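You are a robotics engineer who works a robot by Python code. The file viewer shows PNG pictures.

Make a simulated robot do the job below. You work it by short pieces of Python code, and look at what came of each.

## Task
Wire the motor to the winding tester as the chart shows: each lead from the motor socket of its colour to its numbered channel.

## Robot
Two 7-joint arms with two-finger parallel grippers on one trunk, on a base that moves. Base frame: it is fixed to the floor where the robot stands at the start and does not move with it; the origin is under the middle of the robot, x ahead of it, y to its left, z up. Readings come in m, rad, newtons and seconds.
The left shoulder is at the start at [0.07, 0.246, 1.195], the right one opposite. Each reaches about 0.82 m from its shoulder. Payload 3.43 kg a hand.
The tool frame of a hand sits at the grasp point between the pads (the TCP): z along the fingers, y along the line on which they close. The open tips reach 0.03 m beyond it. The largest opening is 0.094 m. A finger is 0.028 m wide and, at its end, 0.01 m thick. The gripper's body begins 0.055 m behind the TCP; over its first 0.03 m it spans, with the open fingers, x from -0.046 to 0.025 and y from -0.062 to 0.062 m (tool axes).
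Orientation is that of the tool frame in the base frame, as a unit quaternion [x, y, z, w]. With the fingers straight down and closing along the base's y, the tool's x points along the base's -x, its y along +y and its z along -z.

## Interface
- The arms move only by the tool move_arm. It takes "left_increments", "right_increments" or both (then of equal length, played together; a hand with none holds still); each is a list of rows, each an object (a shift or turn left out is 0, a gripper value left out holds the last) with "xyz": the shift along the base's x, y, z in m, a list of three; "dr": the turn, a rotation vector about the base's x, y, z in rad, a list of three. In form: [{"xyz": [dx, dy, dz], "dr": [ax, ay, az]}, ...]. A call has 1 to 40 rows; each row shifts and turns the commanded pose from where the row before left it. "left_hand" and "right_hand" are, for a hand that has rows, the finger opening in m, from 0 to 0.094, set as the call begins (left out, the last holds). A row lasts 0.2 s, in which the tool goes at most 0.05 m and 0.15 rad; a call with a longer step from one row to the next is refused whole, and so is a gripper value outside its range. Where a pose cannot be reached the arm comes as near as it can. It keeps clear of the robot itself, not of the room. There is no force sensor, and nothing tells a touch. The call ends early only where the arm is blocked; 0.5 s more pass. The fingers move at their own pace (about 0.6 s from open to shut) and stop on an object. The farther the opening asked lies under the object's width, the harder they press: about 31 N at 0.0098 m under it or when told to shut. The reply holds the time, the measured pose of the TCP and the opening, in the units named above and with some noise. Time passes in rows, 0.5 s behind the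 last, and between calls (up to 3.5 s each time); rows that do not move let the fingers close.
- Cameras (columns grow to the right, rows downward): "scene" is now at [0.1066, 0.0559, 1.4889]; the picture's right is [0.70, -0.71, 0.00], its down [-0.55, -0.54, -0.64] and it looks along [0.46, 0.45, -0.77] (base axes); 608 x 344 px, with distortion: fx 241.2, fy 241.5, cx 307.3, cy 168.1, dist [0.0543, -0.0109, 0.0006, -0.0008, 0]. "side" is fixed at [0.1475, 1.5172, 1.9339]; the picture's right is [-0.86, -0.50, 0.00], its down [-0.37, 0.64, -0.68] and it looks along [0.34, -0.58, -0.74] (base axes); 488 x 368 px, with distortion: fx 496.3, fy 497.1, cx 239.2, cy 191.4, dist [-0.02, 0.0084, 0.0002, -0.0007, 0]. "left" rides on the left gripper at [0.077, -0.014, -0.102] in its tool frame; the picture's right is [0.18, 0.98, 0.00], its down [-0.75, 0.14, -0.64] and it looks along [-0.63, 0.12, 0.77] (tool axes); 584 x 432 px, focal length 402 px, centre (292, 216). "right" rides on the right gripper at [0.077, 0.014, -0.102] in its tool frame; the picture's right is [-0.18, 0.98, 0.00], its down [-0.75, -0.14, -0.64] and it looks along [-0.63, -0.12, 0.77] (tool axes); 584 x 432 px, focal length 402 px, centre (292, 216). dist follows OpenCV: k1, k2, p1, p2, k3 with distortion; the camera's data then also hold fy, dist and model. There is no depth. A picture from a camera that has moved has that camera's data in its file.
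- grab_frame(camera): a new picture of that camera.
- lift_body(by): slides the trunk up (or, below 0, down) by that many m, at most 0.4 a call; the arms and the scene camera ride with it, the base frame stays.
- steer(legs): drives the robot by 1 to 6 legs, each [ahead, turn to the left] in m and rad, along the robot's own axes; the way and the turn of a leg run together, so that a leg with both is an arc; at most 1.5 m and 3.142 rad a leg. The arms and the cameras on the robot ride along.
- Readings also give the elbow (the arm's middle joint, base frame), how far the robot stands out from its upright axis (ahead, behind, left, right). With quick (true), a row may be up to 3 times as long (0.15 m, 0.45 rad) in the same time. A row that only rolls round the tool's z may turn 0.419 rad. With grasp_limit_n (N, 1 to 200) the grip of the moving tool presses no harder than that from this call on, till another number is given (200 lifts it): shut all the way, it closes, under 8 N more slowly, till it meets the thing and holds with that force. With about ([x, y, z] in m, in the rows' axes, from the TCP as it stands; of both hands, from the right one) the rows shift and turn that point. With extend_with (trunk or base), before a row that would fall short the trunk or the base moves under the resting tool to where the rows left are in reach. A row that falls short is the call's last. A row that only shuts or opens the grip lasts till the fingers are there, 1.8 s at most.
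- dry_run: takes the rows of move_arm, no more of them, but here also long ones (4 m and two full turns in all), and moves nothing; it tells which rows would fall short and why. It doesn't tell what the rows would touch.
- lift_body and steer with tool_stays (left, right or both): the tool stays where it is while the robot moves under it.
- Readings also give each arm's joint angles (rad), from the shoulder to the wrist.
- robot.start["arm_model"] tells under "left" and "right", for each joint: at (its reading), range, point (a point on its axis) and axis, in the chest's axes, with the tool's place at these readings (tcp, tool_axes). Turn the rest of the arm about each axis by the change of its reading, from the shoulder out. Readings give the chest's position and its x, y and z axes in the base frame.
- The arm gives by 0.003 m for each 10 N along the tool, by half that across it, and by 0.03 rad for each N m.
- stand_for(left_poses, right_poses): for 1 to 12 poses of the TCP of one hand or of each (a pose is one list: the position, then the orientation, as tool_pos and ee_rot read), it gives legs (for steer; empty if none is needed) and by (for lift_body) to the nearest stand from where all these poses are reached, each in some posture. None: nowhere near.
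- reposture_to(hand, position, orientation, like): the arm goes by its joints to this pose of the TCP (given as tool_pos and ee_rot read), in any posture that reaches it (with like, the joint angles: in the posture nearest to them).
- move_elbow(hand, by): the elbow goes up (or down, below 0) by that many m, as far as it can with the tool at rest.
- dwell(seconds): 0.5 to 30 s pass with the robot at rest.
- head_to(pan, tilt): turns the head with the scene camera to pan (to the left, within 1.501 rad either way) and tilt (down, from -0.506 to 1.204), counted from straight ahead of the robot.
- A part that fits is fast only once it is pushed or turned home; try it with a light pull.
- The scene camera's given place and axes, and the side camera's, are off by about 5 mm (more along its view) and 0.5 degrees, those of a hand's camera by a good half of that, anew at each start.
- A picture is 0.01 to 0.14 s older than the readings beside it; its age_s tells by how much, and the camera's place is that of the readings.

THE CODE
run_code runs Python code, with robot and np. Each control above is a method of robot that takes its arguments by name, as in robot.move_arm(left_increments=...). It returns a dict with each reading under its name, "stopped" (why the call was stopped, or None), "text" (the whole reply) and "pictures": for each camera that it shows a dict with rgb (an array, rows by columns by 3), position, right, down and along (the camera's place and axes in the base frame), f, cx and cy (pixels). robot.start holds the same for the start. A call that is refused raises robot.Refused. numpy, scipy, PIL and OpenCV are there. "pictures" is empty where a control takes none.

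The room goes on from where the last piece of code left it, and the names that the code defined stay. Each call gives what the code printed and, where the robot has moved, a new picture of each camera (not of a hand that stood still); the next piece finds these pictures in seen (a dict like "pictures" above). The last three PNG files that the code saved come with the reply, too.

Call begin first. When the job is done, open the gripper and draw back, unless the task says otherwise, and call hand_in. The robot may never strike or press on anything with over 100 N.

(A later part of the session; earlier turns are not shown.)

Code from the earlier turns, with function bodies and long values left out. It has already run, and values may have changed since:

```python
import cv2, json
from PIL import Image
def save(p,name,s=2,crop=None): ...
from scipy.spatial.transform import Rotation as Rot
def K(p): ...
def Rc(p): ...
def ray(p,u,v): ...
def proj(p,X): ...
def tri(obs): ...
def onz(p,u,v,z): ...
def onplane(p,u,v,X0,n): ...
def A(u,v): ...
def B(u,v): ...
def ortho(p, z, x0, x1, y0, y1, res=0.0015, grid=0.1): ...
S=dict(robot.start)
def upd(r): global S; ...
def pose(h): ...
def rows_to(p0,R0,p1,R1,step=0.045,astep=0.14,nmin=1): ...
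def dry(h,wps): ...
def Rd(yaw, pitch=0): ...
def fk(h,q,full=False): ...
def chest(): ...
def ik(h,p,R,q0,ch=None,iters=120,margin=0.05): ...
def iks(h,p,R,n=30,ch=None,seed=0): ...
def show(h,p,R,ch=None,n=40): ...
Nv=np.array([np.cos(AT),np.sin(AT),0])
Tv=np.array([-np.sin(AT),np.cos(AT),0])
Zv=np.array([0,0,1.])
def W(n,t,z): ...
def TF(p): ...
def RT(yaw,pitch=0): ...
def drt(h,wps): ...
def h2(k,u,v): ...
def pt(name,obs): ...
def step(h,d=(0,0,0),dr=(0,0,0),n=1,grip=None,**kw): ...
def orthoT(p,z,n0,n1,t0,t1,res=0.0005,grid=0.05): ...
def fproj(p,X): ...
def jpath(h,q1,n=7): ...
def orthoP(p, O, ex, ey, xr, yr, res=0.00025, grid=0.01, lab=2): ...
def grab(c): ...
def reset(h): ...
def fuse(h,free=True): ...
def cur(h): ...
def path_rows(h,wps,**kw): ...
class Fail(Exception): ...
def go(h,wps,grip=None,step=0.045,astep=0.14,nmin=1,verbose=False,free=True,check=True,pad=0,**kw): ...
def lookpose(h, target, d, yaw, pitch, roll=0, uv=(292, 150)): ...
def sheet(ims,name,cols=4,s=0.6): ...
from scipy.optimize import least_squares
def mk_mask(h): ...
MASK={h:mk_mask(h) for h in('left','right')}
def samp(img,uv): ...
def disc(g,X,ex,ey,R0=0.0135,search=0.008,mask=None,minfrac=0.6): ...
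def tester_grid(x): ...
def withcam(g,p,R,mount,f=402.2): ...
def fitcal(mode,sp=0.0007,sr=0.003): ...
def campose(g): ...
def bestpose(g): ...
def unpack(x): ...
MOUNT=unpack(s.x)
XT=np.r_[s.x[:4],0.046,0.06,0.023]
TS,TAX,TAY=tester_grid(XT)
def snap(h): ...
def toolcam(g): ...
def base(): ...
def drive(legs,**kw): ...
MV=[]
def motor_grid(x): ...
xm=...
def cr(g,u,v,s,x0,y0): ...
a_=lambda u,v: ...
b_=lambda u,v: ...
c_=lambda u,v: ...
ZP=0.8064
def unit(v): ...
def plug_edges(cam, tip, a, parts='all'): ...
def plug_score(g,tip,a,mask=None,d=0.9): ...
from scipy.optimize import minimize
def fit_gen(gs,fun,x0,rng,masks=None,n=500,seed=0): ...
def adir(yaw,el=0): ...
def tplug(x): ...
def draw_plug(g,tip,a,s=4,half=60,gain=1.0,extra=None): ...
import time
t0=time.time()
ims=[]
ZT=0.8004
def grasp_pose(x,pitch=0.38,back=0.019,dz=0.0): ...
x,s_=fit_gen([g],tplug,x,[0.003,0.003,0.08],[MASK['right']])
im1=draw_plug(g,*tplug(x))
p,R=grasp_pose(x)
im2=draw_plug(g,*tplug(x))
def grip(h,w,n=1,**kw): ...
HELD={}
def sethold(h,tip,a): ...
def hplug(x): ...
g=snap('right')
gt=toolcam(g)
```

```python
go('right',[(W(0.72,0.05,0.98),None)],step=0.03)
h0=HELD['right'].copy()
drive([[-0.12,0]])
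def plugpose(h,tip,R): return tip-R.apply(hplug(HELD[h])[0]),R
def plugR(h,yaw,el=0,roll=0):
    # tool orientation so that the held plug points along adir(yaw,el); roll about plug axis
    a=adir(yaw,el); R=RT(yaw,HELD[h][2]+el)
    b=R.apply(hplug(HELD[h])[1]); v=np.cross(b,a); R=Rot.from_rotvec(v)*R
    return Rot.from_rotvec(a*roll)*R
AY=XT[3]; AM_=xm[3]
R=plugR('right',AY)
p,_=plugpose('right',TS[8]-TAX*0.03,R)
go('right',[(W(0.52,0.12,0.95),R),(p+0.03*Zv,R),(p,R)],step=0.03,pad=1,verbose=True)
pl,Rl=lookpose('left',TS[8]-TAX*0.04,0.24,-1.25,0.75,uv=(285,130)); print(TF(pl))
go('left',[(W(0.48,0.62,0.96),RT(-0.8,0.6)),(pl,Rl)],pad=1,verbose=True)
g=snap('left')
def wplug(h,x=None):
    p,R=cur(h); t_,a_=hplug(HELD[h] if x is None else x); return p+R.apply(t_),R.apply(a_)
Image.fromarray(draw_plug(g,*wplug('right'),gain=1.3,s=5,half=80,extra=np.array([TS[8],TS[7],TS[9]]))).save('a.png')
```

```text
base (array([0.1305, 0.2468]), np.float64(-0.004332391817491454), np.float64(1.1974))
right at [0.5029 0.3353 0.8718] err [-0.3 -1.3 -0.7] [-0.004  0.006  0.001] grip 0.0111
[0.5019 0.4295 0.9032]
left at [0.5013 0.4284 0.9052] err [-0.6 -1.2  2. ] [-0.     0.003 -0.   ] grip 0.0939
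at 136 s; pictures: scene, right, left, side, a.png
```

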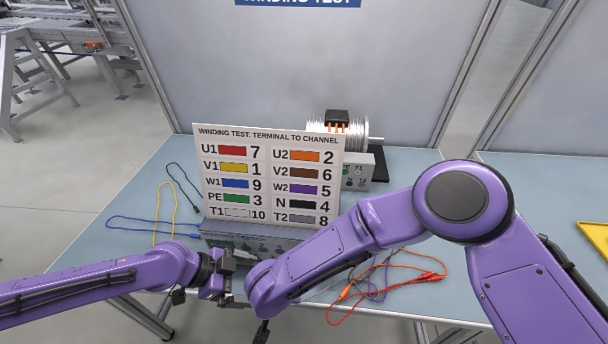

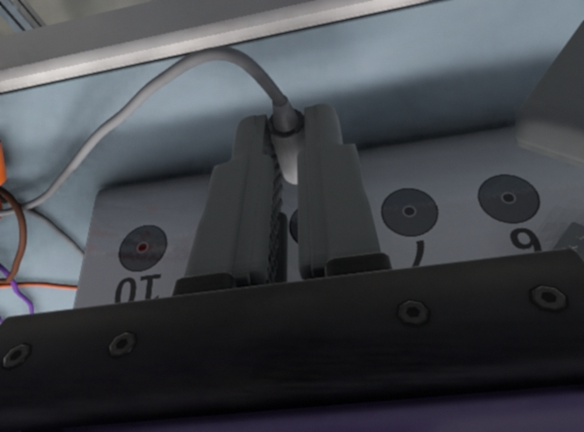

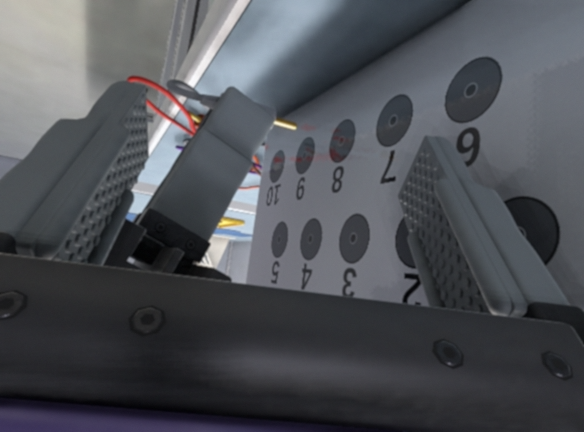

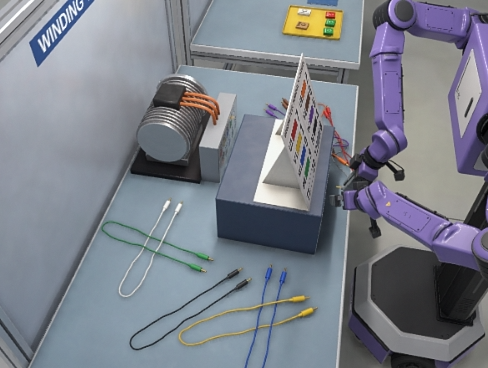

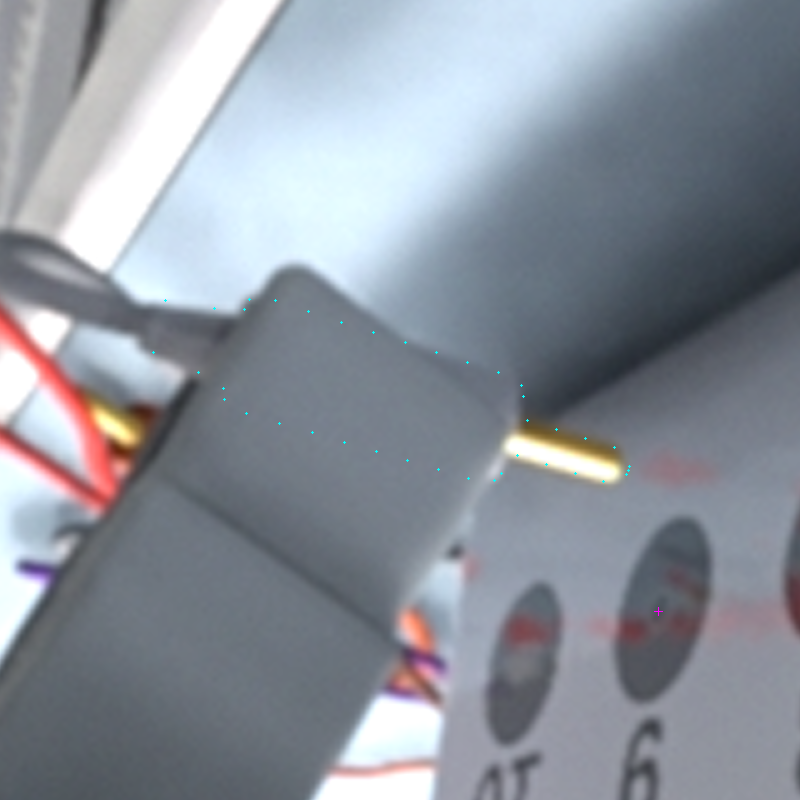

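```python
def tipgo(h,tip,R=None,**kw):
    R=cur(h)[1] if R is None else R
    return go(h,[plugpose(h,tip,R)],**kw)
ims=[]
tipgo('right',TS[8]-TAX*0.005,pad=1,verbose=True)
for d in [-2,0,2,4,6,8,10,12,14,16,17,18]:
    e,er=tipgo('right',TS[8]+TAX*d/1000,free=False)
    g=snap('left'); ims.append(draw_plug(g,*wplug('right'),gain=1.3,s=2,half=80))
    print(d,np.round(TF(e)*1000,1),np.round(TF(er),3),S['right_grip_width'])
    if -e@TAX>0.005: break
sheet(ims,'a.png',4,1)
```

```text
right at [0.5276 0.3354 0.8735] err [-0.6 -0.6  0.9] [ 0.001 -0.003  0.001] grip 0.0111
-2 [-0.6 -0.3  0.2] [-0.002 -0.004  0.   ] 0.0111
0 [-1.6  0.3  0.1] [ 0.    -0.002  0.001] 0.0111
2 [-0.3 -0.3 -0.7] [ 0.    -0.002  0.001] 0.0111
4 [0.4 0.2 0.4] [ 0.    -0.002  0.001] 0.0111
6 [-1.7  0.8  0.1] [-0.001  0.     0.   ] 0.0111
8 [-2.9  0.7  0.4] [-0.001  0.     0.   ] 0.0111
10 [-1.7 -0.2  0.1] [0.001 0.002 0.001] 0.0111
12 [-3.6 -0.7  0.3] [-0.001 -0.    -0.002] 0.0111
14 [-3.8 -0.1  1.1] [-0.     0.004 -0.002] 0.0111
16 [-5.5 -0.4  1.1] [-0.002  0.006 -0.002] 0.0111
at 143 s; pictures: scene, right, side, a.png
```

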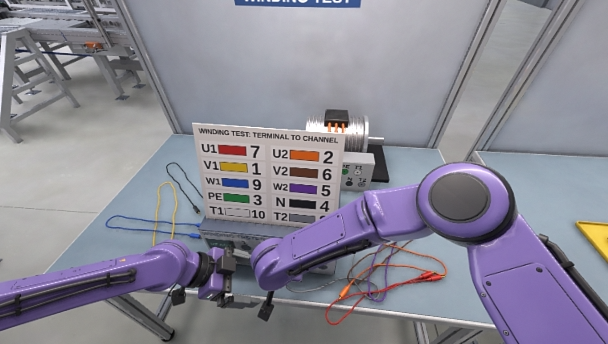

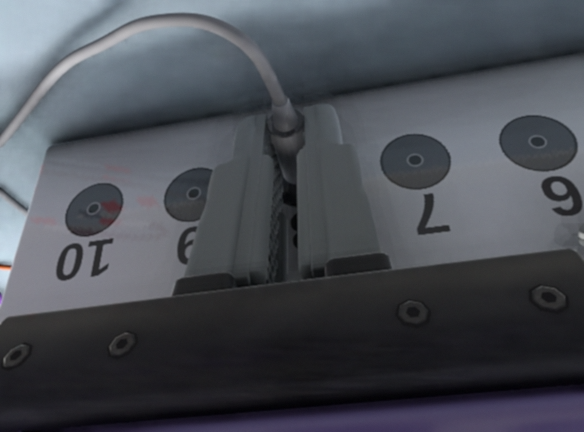

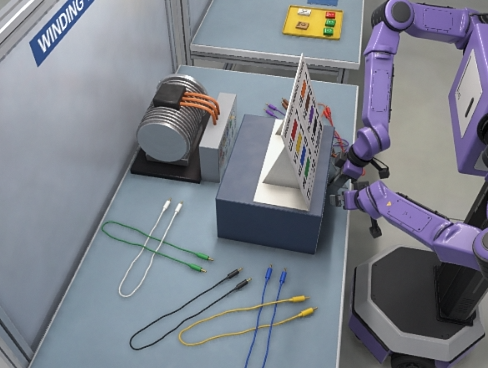

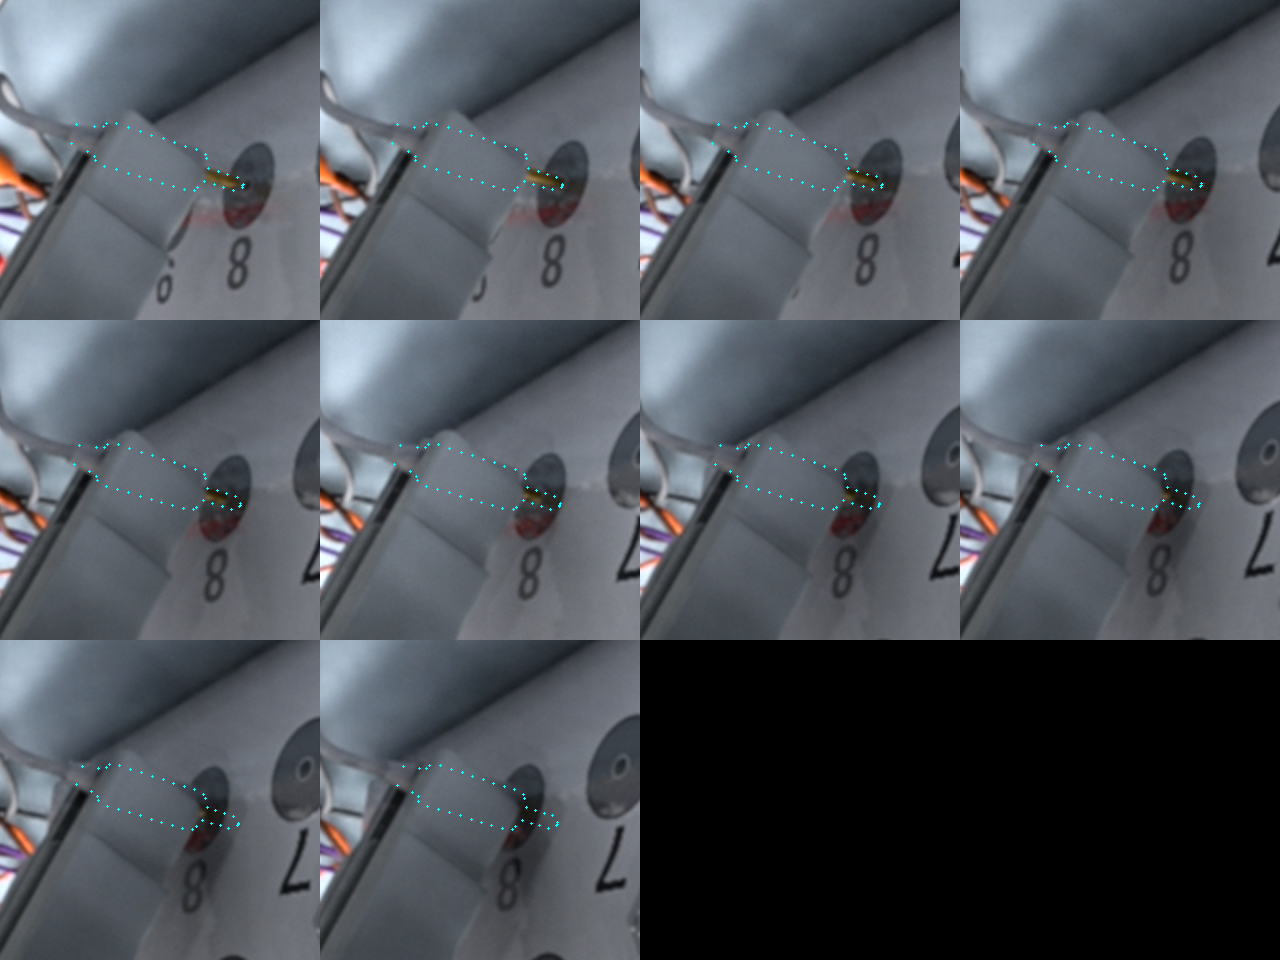

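```python
def mk_mask2(h):
    m=np.zeros((432,584),np.uint8)
    if h=='right': polys=[[(0,313),(584,243),(584,432),(0,432)],[(165,300),(206,160),(232,150),(238,110),(335,98),(345,140),(368,142),(398,262),(398,300)]]
    else: polys=[[(0,249),(584,320),(584,432),(0,432)],[(180,290),(215,140),(240,138),(248,95),(350,108),(352,150),(380,160),(420,310)]]
    for p_ in polys: cv2.fillPoly(m,[np.array(p_,np.int32)],1)
    return m
MASKC={h:mk_mask2(h) for h in('left','right')}
def pnp(g,G,ay,mask,skip=(),sp=0.002,sr=0.005,search=0.003,verbose=False,minfrac=0.6):
    h=g['hand']; det={}
    for k,X in G.items():
        if k in skip: continue
        uv=fproj(g,X)[0]
        if not(-10<uv[0]<594 and -10<uv[1]<320): continue
        d=disc(g,X,ay,Zv,R0=0.014,mask=mask,minfrac=minfrac,search=search)
        if d is not None and d[2]<0.15 and abs(d[1]-0.014)<0.0006: det[k]=(d[0],d[1],d[3])
    ks=list(det)
    if not ks: return g,0
    def mk(d): 
        p=g['p']+d[:3]; R=Rot.from_rotvec(d[3:])*g['R']; q=withcam(g,p,R,MOUNT[h]); q['p'],q['R']=p,R; return q
    def res(d):
        return np.r_[(fproj(mk(d),np.array([G[k] for k in ks]))-np.array([det[k][0] for k in ks])).ravel()/0.1,d[:3]/sp,d[3:]/sr]
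    s=least_squares(res,np.zeros(6),x_scale=0.001,loss='soft_l1',f_scale=2)
    if verbose: print('pnp',ks,np.round(TF(s.x[:3])*1000,2),np.round(TF(s.x[3:]),4),'rms',np.round(np.sqrt(np.mean(s.fun[:-6]**2))*0.1,2))
    return mk(s.x),len(ks)
def tipnow(h,G,ay,k,ax,**kw):
    g=snap(h); q,n=pnp(g,G,ay,MASKC[h],**kw); t_,a_=hplug(HELD[h]); tip=q['p']+q['R'].apply(t_)-G[k]
    return np.array([tip@ax,tip@ay,tip[2]]),q,n
d,q,n=tipnow('right',TS,TAY,8,TAX,verbose=True,search=0.005); print(d*1000)
gl=snap('left'); gl,n=pnp(gl,TS,TAY,MASK['left'],skip=(8,9,10,4,5),verbose=True)
t_,a_=hplug(HELD['right'])
im1=draw_plug(gl,q['p']+q['R'].apply(t_),q['R'].apply(a_),s=5,half=70,gain=1.8)
im2=draw_plug(toolcam(q),t_,a_,s=5,half=70,gain=1.6)
sheet([im1,im2],'a.png',2,1)
```

```text
[12.8702 -0.0175  0.5257]
pnp [3] [-0.74 -0.6   0.68] [-0.0003 -0.0003 -0.0006] rms 0.0
at 143 s; pictures: a.png
```

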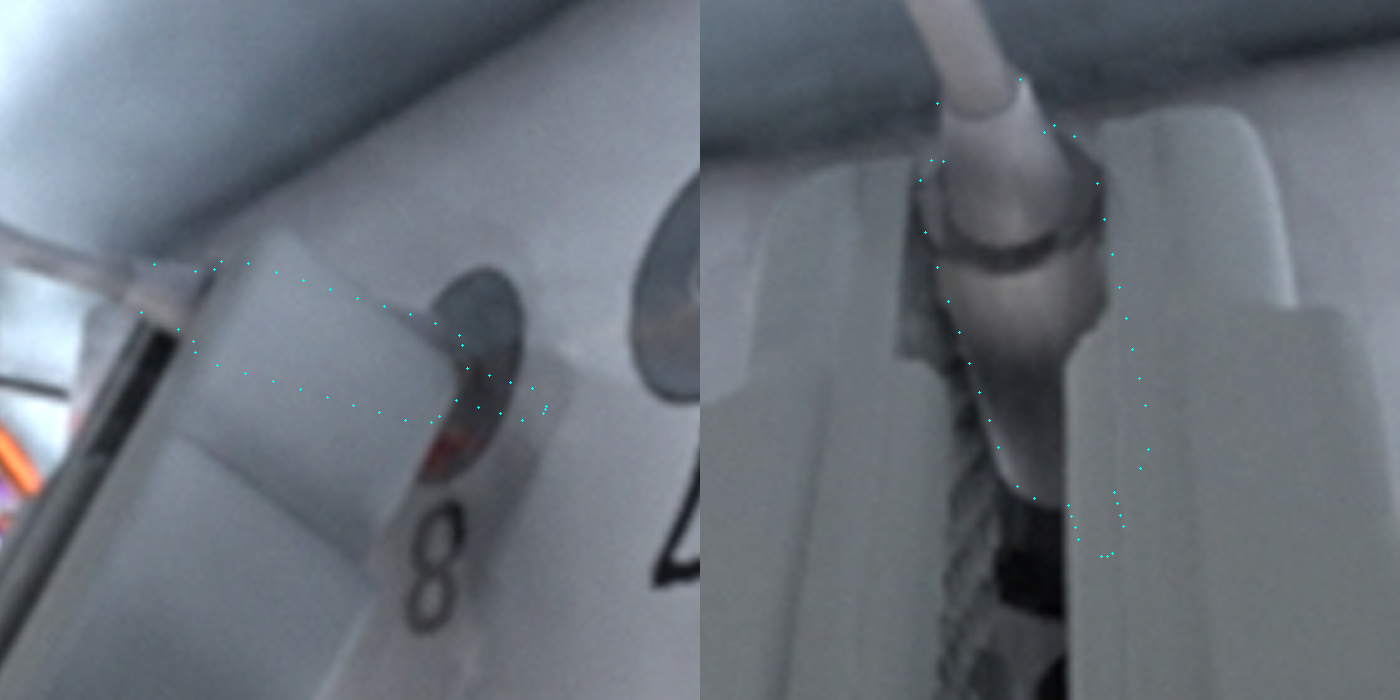

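```python
def snap(h,load=False):
    g=grab(h); g['tp'],g['tR']=cur(h); g['mp'],g['mR']=pose(h); g['hand']=h
    if load: g['tp'],g['tR']=g['mp'],g['mR']
    p,R=bestpose(g); q=withcam(g,p,R,MOUNT[h]); q['p'],q['R']=p,R; return q
g=snap('right',True)
for k in (10,7,6): print(k,fproj(g,TS[k]),disc(g,TS[k],TAY,Zv,R0=0.014,mask=MASKC['right'],search=0.004))
print(g['rgb'][160,395],g['rgb'][160,370],g['rgb'][210,80],g['rgb'][210,50])
```

```text
10 [[ 94.1307 207.1829]] (array([ 93.6343, 208.3714]), np.float64(0.013466215394134015), np.float64(0.0503351097444699), array([0.4656, 0.4143, 0.846 ]))
7 [[415.0952 159.0526]] (array([414.4013, 160.1975]), np.float64(0.01346179153986908), np.float64(0.028246998294500884), array([0.4245, 0.5458, 0.8459]))
6 [[537.3824 140.715 ]] (array([537.0263, 141.7543]), np.float64(0.013474758889514632), np.float64(0.02297656905927547), array([0.4108, 0.5897, 0.8459]))
[53 58 65] [ 93  98 106] [51 55 62] [119 122 132]
at 143 s; pictures: none, as the robot has not moved
```

```python
def pnp(g,G,ay,mask,skip=(),sp=0.002,sr=0.004,search=0.003,verbose=False,minfrac=0.6):
    h=g['hand']; det={}
    for k,X in G.items():
        if k in skip: continue
        uv=fproj(g,X)[0]
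        if not(-10<uv[0]<594 and -10<uv[1]<320): continue
        d=disc(g,X,ay,Zv,R0=0.0135,mask=mask,minfrac=minfrac,search=search)
        if d is not None and d[2]<0.13 and abs(d[1]-0.01345)<0.0006: det[k]=(d[0],d[1],d[3])
    ks=list(det)
    if not ks: return g,0
    def mk(d): 
        p=g['p']+d[:3]; R=Rot.from_rotvec(d[3:])*g['R']; q=withcam(g,p,R,MOUNT[h]); q['p'],q['R']=p,R; return q
    def res(d):
        return np.r_[(fproj(mk(d),np.array([G[k] for k in ks]))-np.array([det[k][0] for k in ks])).ravel()/0.1,d[:3]/sp,d[3:]/sr]
    s=least_squares(res,np.zeros(6),x_scale=0.001,loss='soft_l1',f_scale=2)
    if verbose: print('pnp',ks,np.round(TF(s.x[:3])*1000,2),np.round(TF(s.x[3:]),4),'rms',np.round(np.sqrt(np.mean(s.fun[:-6]**2))*0.1,2))
    return mk(s.x),len(ks)
def tipnow(h,G,ay,k,ax,load=True,**kw):
    g=snap(h,load); q,n=pnp(g,G,ay,MASKC[h],**kw); t_,a_=hplug(HELD[h]); tip=q['p']+q['R'].apply(t_)-G[k]
    return np.array([tip@ax,tip@ay,tip[2]]),q,n
d,q,n=tipnow('right',TS,TAY,8,TAX,verbose=True); print(16,d*1000)
for dd in (17,18,19,20):
    e,er=tipgo('right',TS[8]+TAX*dd/1000,free=False)
    d,q,n=tipnow('right',TS,TAY,8,TAX); print(dd,np.round(d*1000,2),n,np.round(TF(e)*1000,1),np.round(TF(er),3),TF(S['chest position']))
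    if dd-d[0]*1000>7.5: break
gl=snap('left'); gl,n=pnp(gl,TS,TAY,MASK['left'],skip=(8,9,10,4,5),verbose=True)
im1=draw_plug(gl,q['p']+q['R'].apply(t_),q['R'].apply(a_),s=5,half=70,gain=1.8)
im2=draw_plug(toolcam(q),t_,a_,s=5,half=70,gain=1.6)
sheet([im1,im2],'a.png',2,1)
```

```text
pnp [10, 7, 6] [-0.07  0.48 -0.46] [-0.001   0.0001 -0.0025] rms 0.01
16 [9.981  0.0261 0.5563]
17 [10.49  0.02  0.54] 3 [-4.8  0.2 -0.5] [0.001 0.01  0.   ] [0.1298 0.2454 1.1981]
18 [10.7   0.01  0.55] 3 [-5.7  0.2 -0.5] [0.001 0.01  0.   ] [0.1298 0.2453 1.1981]
19 [11.03 -0.    0.53] 3 [-6.5  0.6  0.8] [0.001 0.01  0.   ] [0.1296 0.2453 1.1981]
pnp [3, 7, 6] [-1.18 -0.92  0.9 ] [0.0013 0.0005 0.0032] rms 0.04
at 144 s; pictures: scene, side, a.png
```

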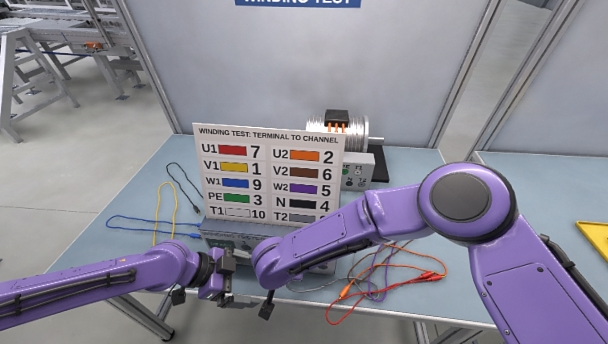

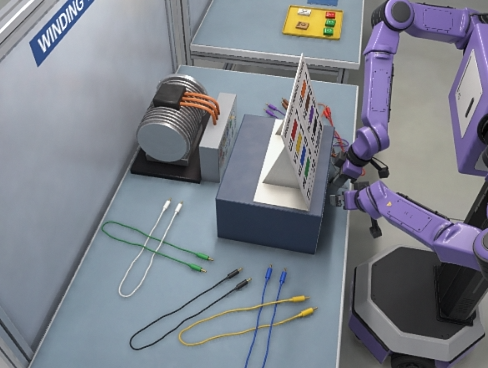

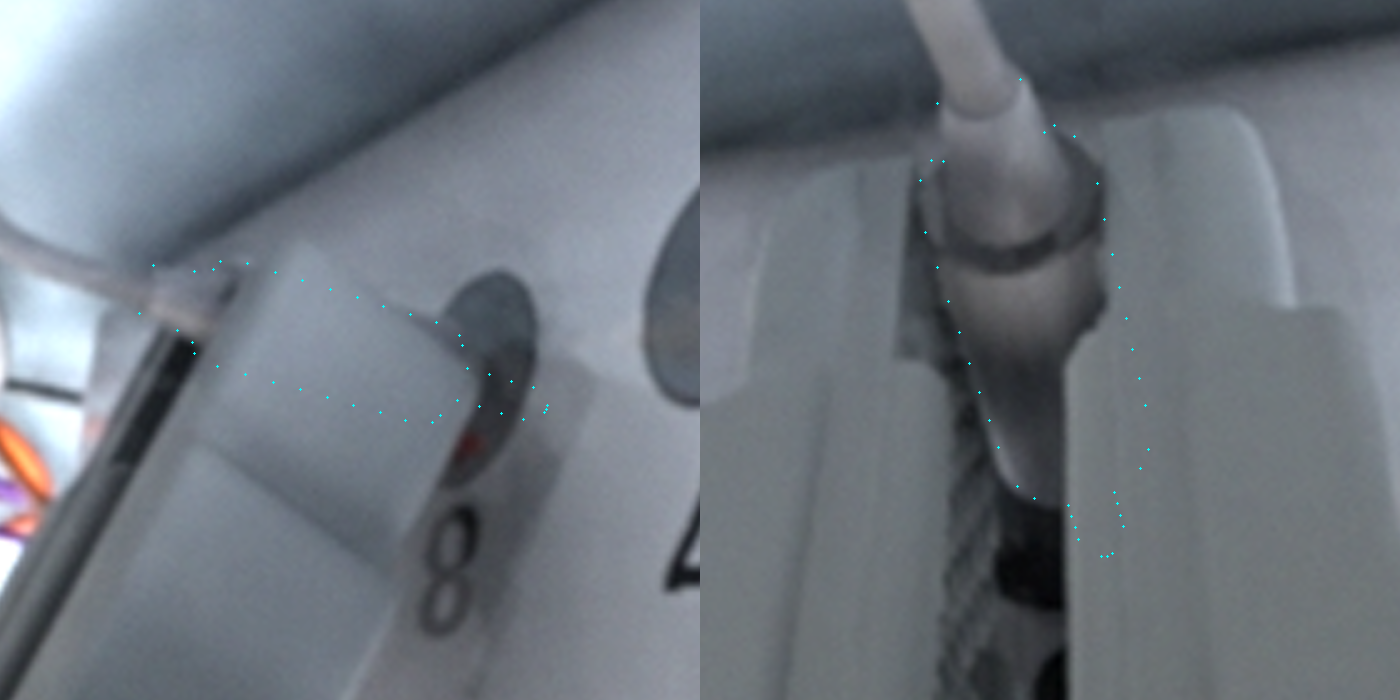

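```python
ims=[]
for dd in (20,21,22,23):
    e,er=tipgo('right',TS[8]+TAX*dd/1000,free=False,pad=1)
    d,q,n=tipnow('right',TS,TAY,8,TAX); print(dd,np.round(d*1000,2),n,np.round(TF(e)*1000,1),np.round(TF(er),3),TF(S['chest position']))
    ims.append(draw_plug(toolcam(q),t_,a_,s=3,half=60,gain=1.6))
    if dd-d[0]*1000>10: break
sheet(ims,'a.png',4,1)
```

```text
20 [13.94 -0.    0.47] 3 [-6.   0.5  2. ] [-0.003  0.011 -0.   ] [0.13   0.2453 1.1981]
21 [15.1  -0.01  0.43] 3 [-5.5  0.7  1. ] [-0.003  0.011 -0.   ] [0.13   0.2453 1.1981]
22 [15.27 -0.01  0.44] 3 [-6.4  0.8  1. ] [-0.003  0.011 -0.   ] [0.1297 0.245  1.1982]
23 [15.28 -0.01  0.43] 3 [-7.4  0.8  1.1] [-0.001  0.012 -0.   ] [0.1288 0.2458 1.1991]
at 146 s; pictures: scene, right, side, a.png
```

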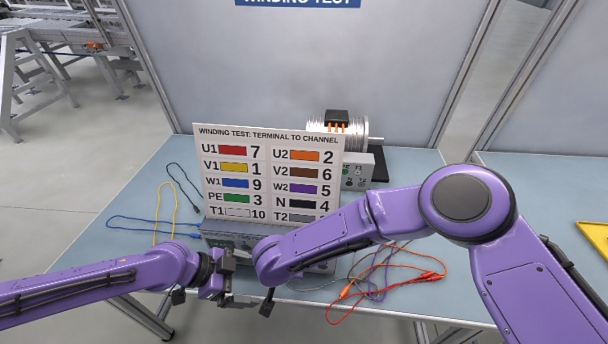

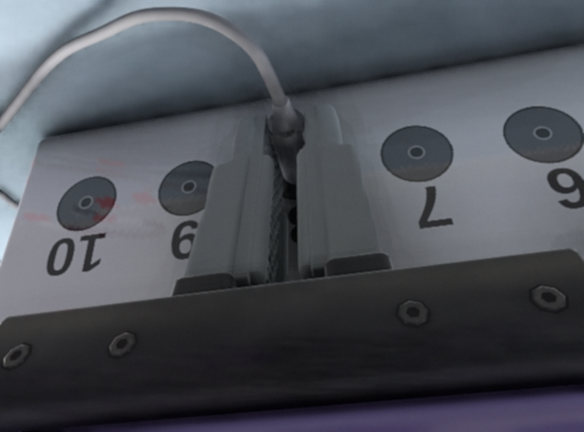

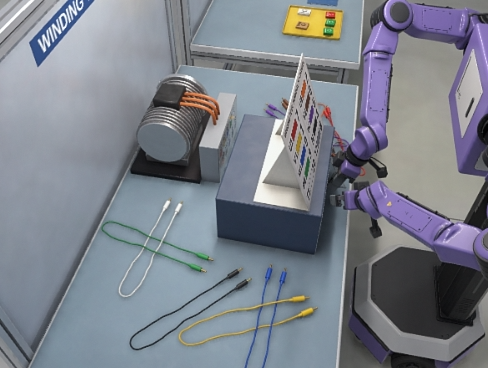

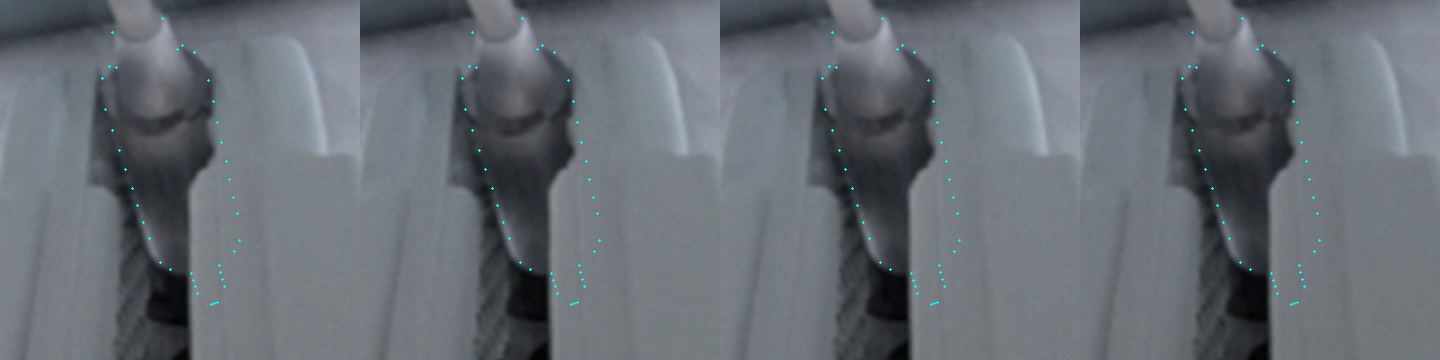

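```python
for dd in (16,14,12,10,9,8,7,6,4,2,0,-3):
    e,er=tipgo('right',TS[8]+TAX*dd/1000,free=False)
    d,q,n=tipnow('right',TS,TAY,8,TAX); print(dd,np.round(d*1000,2),n,np.round(TF(e)*1000,1),np.round(TF(er),3))
    if d[0]*1000-dd>10: break
gl=snap('left'); gl,n=pnp(gl,TS,TAY,MASK['left'],skip=(8,9,10,4,5),verbose=True)
im1=draw_plug(gl,q['p']+q['R'].apply(t_),q['R'].apply(a_),s=4,half=70,gain=1.8)
im2=draw_plug(toolcam(q),t_,a_,s=4,half=70,gain=1.6)
sheet([im1,im2],'a.png',2,1)
```

```text
16 [15.28 -0.03  0.48] 3 [-0.6  0.6  0.7] [0.002 0.004 0.001]
14 [15.29 -0.03  0.49] 3 [1.3 0.6 0.7] [-0.001  0.     0.   ]
12 [15.26 -0.03  0.53] 3 [ 4.3 -0.2  1.1] [-0.002 -0.006  0.   ]
10 [15.25 -0.04  0.56] 3 [ 6.1 -0.4  0.9] [ 0.001 -0.011  0.001]
9 [14.25 -0.04  0.55] 3 [5.3 0.1 0.6] [-0.001 -0.01   0.001]
8 [12.69 -0.04  0.59] 3 [ 4.   0.7 -0.3] [-0.001 -0.01   0.001]
7 [11.79 -0.02  0.58] 3 [6.1 0.1 0.1] [-0.001 -0.01   0.001]
6 [ 6.91 -0.01  0.61] 3 [ 1.3  0.8 -0.1] [-0.002 -0.006 -0.001]
4 [ 2.69 -0.04  0.67] 3 [-1.9 -0.1  0.8] [-0.001  0.002  0.   ]
2 [ 2.19 -0.06  0.86] 3 [-0.4 -0.1  1. ] [ 0.    -0.003  0.003]
0 [-0.53 -0.09  0.81] 3 [-0.6 -0.1  1.1] [-0.    -0.004  0.003]
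-3 [-3.16 -0.22  0.71] 3 [-0.2 -0.4 -0.3] [-0.    -0.004  0.003]
pnp [3, 7, 6] [ 0.06 -0.92  0.03] [-0.0001  0.0003  0.0029] rms 0.02
at 153 s; pictures: scene, right, side, a.png
```

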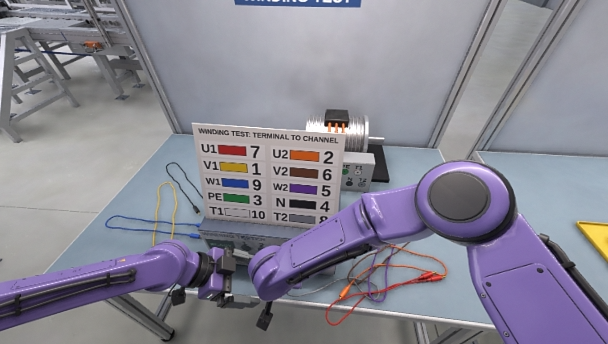

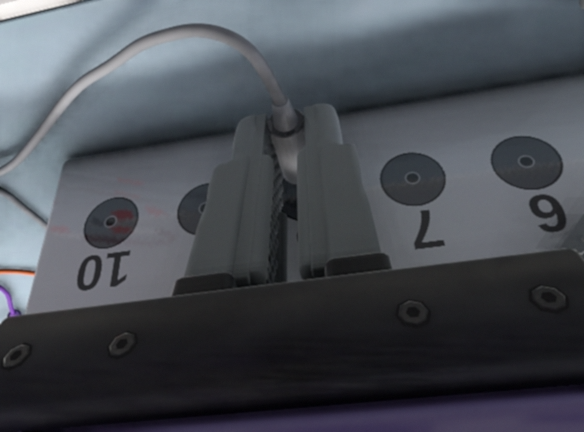

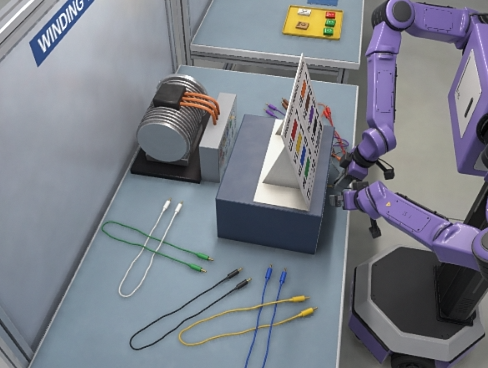

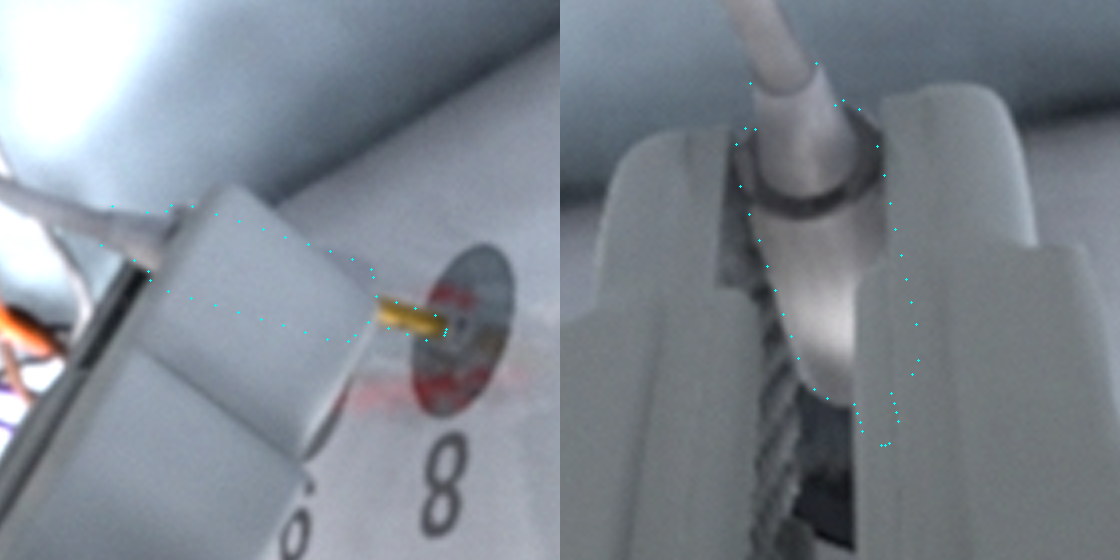

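```python
def trial(yaw,el,off,depths=(0,2,4),k=8):
    R=plugR('right',AY+yaw,el); o=TAY*off[0]/1000+Zv*(off[1]-0.5)/1000
    tipgo('right',TS[k]+o-TAX*0.004,R,pad=1,free=False)
    out=[]
    for dd in depths:
        e,er=tipgo('right',TS[k]+o+TAX*dd/1000,R,free=False)
        d,q,n=tipnow('right',TS,TAY,k,TAX); er2=(q['R']*R.inv()).as_rotvec()
        print('  yaw %.0f el %.0f off'%(np.degrees(yaw),np.degrees(el)),off,'cmd',dd,'real',np.round(d*1000,2),n,'rot',np.round(TF(er2),3))
        if dd-d[0]*1000>2.5: break
    tipgo('right',TS[k]+o-TAX*0.004,R,free=False)
trial(0,0,(7,0),(-1,1,3))
trial(0,0,(3,0))
trial(0,0,(1.5,0))
trial(0.52,0,(0,0))
trial(0.35,0,(0,0))
trial(0.2,0,(0,0))
```

```text
yaw 0 el 0 off (7, 0) cmd -1 real [-1.71  7.35 -0.07] 3 rot [-0.003  0.003 -0.001]
  yaw 0 el 0 off (7, 0) cmd 1 real [-0.53  7.7   0.13] 3 rot [-0.002  0.001  0.001]
  yaw 0 el 0 off (7, 0) cmd 3 real [-0.42  7.32  0.2 ] 3 rot [-0.003  0.005 -0.   ]
  yaw 0 el 0 off (3, 0) cmd 0 real [-0.77  3.24  0.6 ] 3 rot [-0.002 -0.    -0.   ]
  yaw 0 el 0 off (3, 0) cmd 2 real [-0.4   3.61  0.29] 3 rot [-0.003  0.002  0.   ]
  yaw 0 el 0 off (3, 0) cmd 4 real [-0.36  3.61  0.27] 3 rot [-0.003  0.005  0.   ]
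  yaw 0 el 0 off (1.5, 0) cmd 0 real [-0.6   1.57  0.65] 3 rot [-0.002 -0.002 -0.001]
  yaw 0 el 0 off (1.5, 0) cmd 2 real [0.12 1.7  0.35] 3 rot [-0.003  0.001 -0.001]
  yaw 0 el 0 off (1.5, 0) cmd 4 real [0.51 1.48 0.33] 3 rot [-0.004  0.006 -0.001]
  yaw 30 el 0 off (0, 0) cmd 0 real [-0.41  0.25  0.18] 3 rot [-0.002 -0.    -0.003]
  yaw 30 el 0 off (0, 0) cmd 2 real [1.07 0.85 0.14] 3 rot [-0.002 -0.    -0.003]
  yaw 30 el 0 off (0, 0) cmd 4 real [2.29 0.75 0.38] 3 rot [-0.    -0.    -0.001]
  yaw 20 el 0 off (0, 0) cmd 0 real [-0.33  0.58  0.46] 3 rot [-0.001  0.003 -0.002]
  yaw 20 el 0 off (0, 0) cmd 2 real [1.53 0.76 0.33] 3 rot [-0.001  0.003 -0.003]
  yaw 20 el 0 off (0, 0) cmd 4 real [2.22 0.33 0.46] 3 rot [-0.001  0.003 -0.004]
  yaw 11 el 0 off (0, 0) cmd 0 real [-0.7  -0.01 -0.38] 3 rot [-0.001  0.002 -0.005]
  yaw 11 el 0 off (0, 0) cmd 2 real [1.45 0.44 0.57] 3 rot [-0.002  0.002 -0.006]
  yaw 11 el 0 off (0, 0) cmd 4 real [ 2.29 -0.03  0.44] 3 rot [-0.001  0.004 -0.006]
at 173 s; pictures: scene, right, side
```

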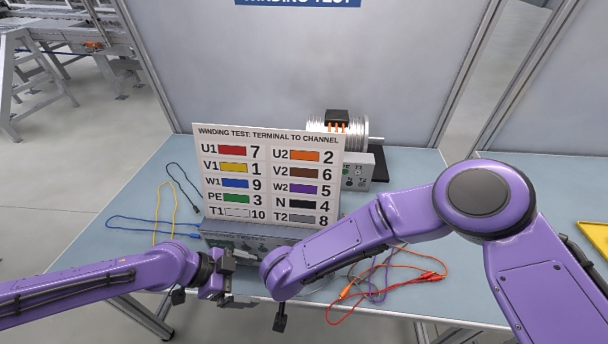

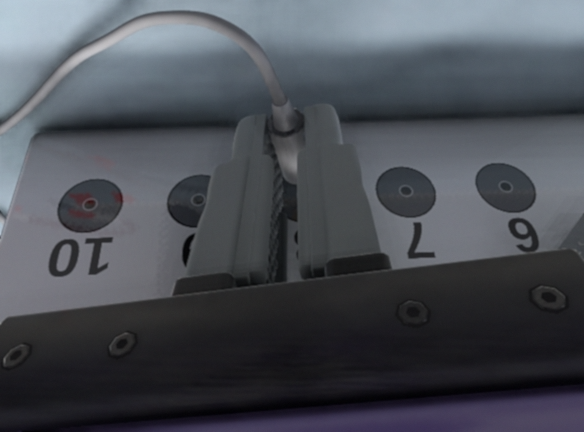

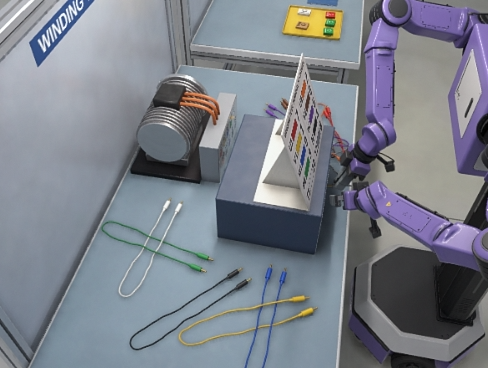

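```python
def trial(yaw,el,off,depths=(0,2,4),k=8,lim=4.5):
    R=plugR('right',AY+yaw,el); o=TAY*off[0]/1000+Zv*(off[1])/1000
    tipgo('right',TS[k]+o-TAX*0.004,R,pad=1,free=False)
    for dd in depths:
        e,er=tipgo('right',TS[k]+o+TAX*dd/1000,R,free=False)
        d,q,n=tipnow('right',TS,TAY,k,TAX); er2=(q['R']*R.inv()).as_rotvec()
        print('  yaw %.0f el %.0f off'%(np.degrees(yaw),np.degrees(el)),off,'cmd',dd,'real',np.round(d*1000,2),n,'rot',np.round(TF(er2),3),S['right_grip_width'])
        if dd-d[0]*1000>lim: break
    tipgo('right',TS[k]+o-TAX*0.004,R,free=False,nmin=2)
trial(0.2,0,(0,0),(3,5,7,9,11))
trial(0.35,0,(0.3,0),(3,5,7,9))
trial(0.52,0,(0.6,0),(3,5,7,9))
trial(0.0,0,(0,0),(2,4,6,8,10))
```

```text
yaw 11 el 0 off (0, 0) cmd 3 real [1.48 0.2  0.  ] 3 rot [-0.002  0.002 -0.006] 0.0111
  yaw 11 el 0 off (0, 0) cmd 5 real [2.72 0.   0.47] 3 rot [-0.002  0.008 -0.006] 0.0111
  yaw 11 el 0 off (0, 0) cmd 7 real [3.11 0.05 0.45] 3 rot [-0.002  0.006 -0.006] 0.0111
  yaw 11 el 0 off (0, 0) cmd 9 real [4.1  0.14 0.45] 3 rot [-0.003  0.009 -0.006] 0.0111
  yaw 20 el 0 off (0.3, 0) cmd 3 real [1.8  0.58 0.16] 3 rot [-0.002  0.002 -0.007] 0.0111
  yaw 20 el 0 off (0.3, 0) cmd 5 real [2.26 0.17 0.38] 3 rot [-0.003  0.004 -0.008] 0.0111
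  yaw 20 el 0 off (0.3, 0) cmd 7 real [2.27 0.16 0.39] 3 rot [-0.004  0.006 -0.007] 0.0111
  yaw 30 el 0 off (0.6, 0) cmd 3 real [1.96 0.94 0.63] 4 rot [-0.004  0.004 -0.004] 0.0111
  yaw 30 el 0 off (0.6, 0) cmd 5 real [2.3  0.79 0.39] 3 rot [-0.003  0.004 -0.001] 0.0111
  yaw 30 el 0 off (0.6, 0) cmd 7 real [2.4  0.45 0.35] 3 rot [-0.005  0.008 -0.001] 0.0111
  yaw 0 el 0 off (0, 0) cmd 2 real [ 1.14 -0.21  0.91] 3 rot [-0.002 -0.001 -0.001] 0.0111
  yaw 0 el 0 off (0, 0) cmd 4 real [ 2.86 -0.16  0.38] 3 rot [-0.003 -0.    -0.002] 0.0111
  yaw 0 el 0 off (0, 0) cmd 6 real [ 3.91 -0.18  0.43] 3 rot [-0.003  0.003 -0.002] 0.0111
  yaw 0 el 0 off (0, 0) cmd 8 real [ 5.   -0.15  0.44] 3 rot [-0.003  0.006 -0.003] 0.0111
  yaw 0 el 0 off (0, 0) cmd 10 real [ 7.94 -0.14  0.4 ] 3 rot [-0.003  0.006 -0.003] 0.0111
at 189 s; pictures: scene, right, side
```

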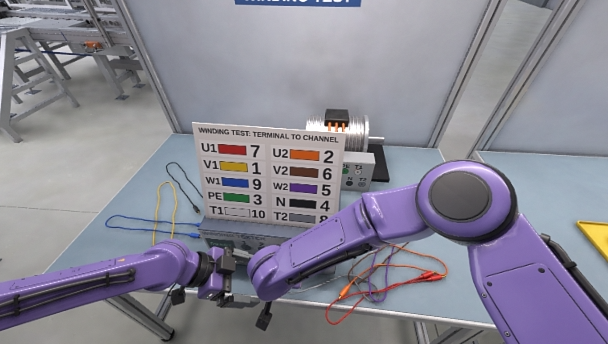

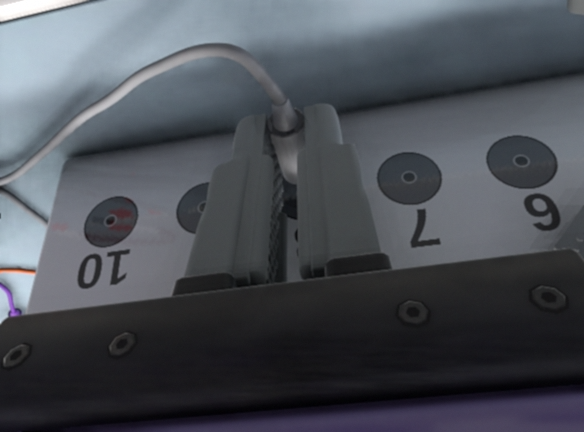

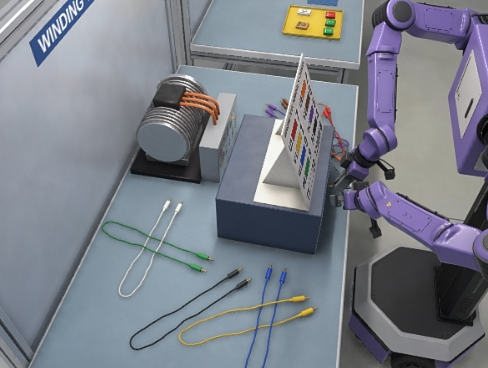

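```python
def push_home(h,G,k,ax,ay,R,o,start=4,seq=(4,8,12,16,19,21,22.5,24),maxlag=10.5,**kw):
    last=None
    for dd in seq:
        if dd<start: continue
        e,er=tipgo(h,G[k]+o+ax*dd/1000,R,free=False,check=False)
        d,q,n=tipnow(h,G,ay,k,ax,**kw); print('  cmd',dd,'real',np.round(d*1000,2),n,'rot',np.round(TF((q['R']*R.inv()).as_rotvec()),3),S[h+'_grip_width'])
        dep=d[0]*1000
        if dd<=8 and dep<min(dd-3.5,2): print('  not entering'); return False,dep
        if last is not None and dep>14.2 and dep-last<0.35: break
        if dd-dep>maxlag: print('  too hard'); return False,dep
        last=dep
    tipgo(h,G[k]+o+ax*(dep+1)/1000,R,free=False,check=False)
    return dep>14.2,dep
R=plugR('right',AY)
print(push_home('right',TS,8,TAX,TAY,R,np.zeros(3)))
grip('right',0.026,2)
p,R=cur('right')
go('right',[(p-R.apply([0,0,0.05]),None)],step=0.02,free=False)
go('left',[(W(0.48,0.62,0.96),RT(-0.8,0.6))])
go('right',[(W(0.49,0.20,0.99),None),(W(0.58,0.04,1.02),RT(0,0.0))],grip=0.094,pad=1,verbose=True)
g=snap('right')
Image.fromarray(orthoT(g,0.803,0.44,0.95,-0.2,0.3)).save('a.png')
```

```text
cmd 4 real [ 2.75 -0.11  0.39] 3 rot [-0.003 -0.001 -0.002] 0.0111
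  cmd 8 real [ 4.75 -0.11  0.44] 3 rot [-0.003  0.005 -0.004] 0.0111
  cmd 12 real [ 8.7  -0.11  0.35] 3 rot [-0.003  0.002 -0.005] 0.0111
  cmd 16 real [10.25 -0.13  0.37] 3 rot [-0.003  0.01  -0.004] 0.0111
  cmd 19 real [11.14 -0.11  0.34] 3 rot [-0.003  0.012 -0.005] 0.0111
  cmd 21 real [14.95 -0.13  0.28] 3 rot [-0.002  0.009 -0.003] 0.0111
  cmd 22.5 real [15.38 -0.11  0.25] 3 rot [-0.003  0.012 -0.003] 0.0111
  cmd 24 real [15.38 -0.1   0.26] 3 rot [-0.004  0.013 -0.003] 0.0111
(np.True_, np.float64(15.377400672348408))
right at [0.5783 0.0408 1.0212] err [-1.7  0.8  1.2] [0.005 0.003 0.   ] grip 0.0937
at 200 s; pictures: scene, right, left, side, a.png
```

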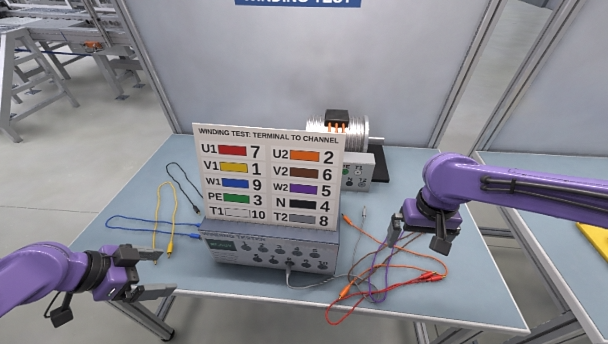

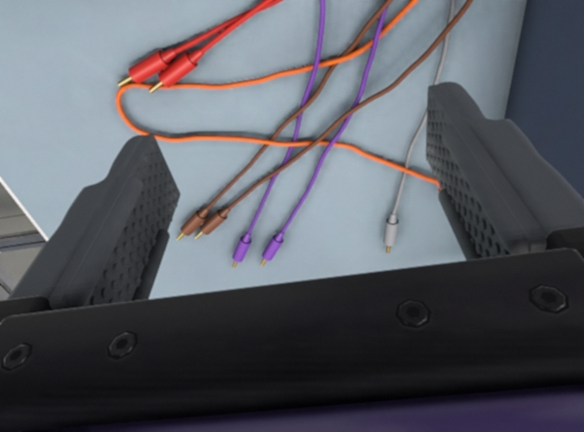

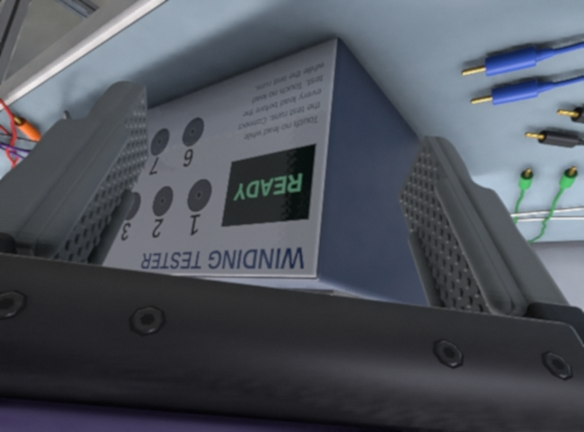

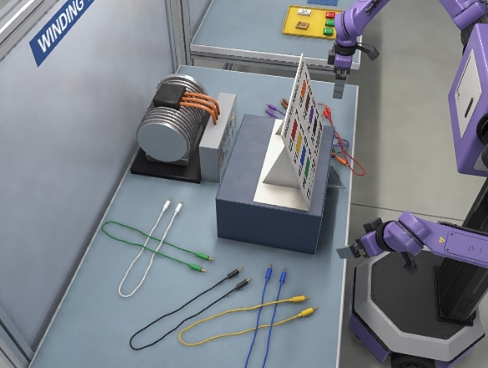

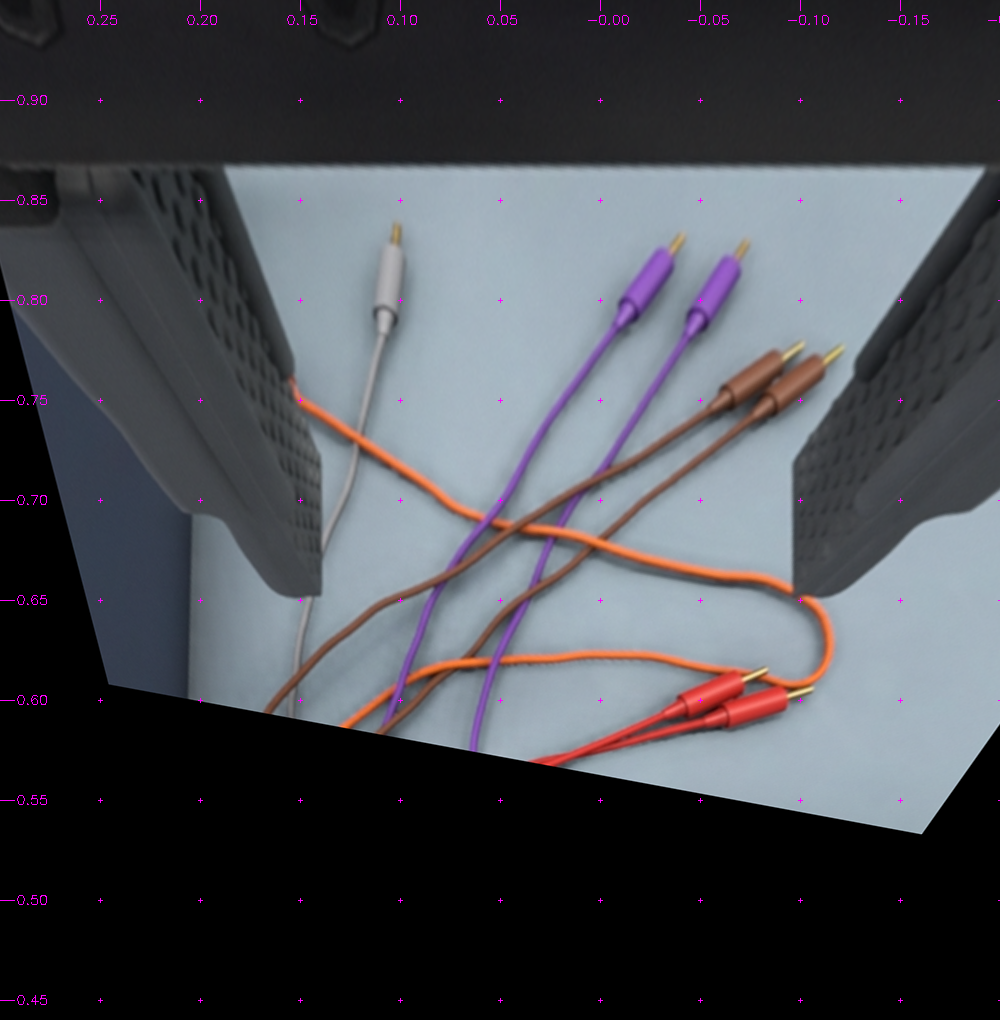

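```python
go('right',[(W(0.47,0.08,1.0),RT(0,-0.05))],pad=1)
g=snap('right'); Image.fromarray(orthoT(g,0.803,0.40,0.75,-0.1,0.35)).save('a.png')
TV=[]
for p,R in[(W(0.72,0.06,1.12),RT(1.2,0.5))]:
    go('right',[(W(0.62,0.02,1.08),RT(0.5,0.3)),(p,R)],pad=1); TV.append(snap('right'))
save(TV[0],'b.png',2)
```

```text
at 204 s; pictures: scene, right, side, a.png, b.png
```

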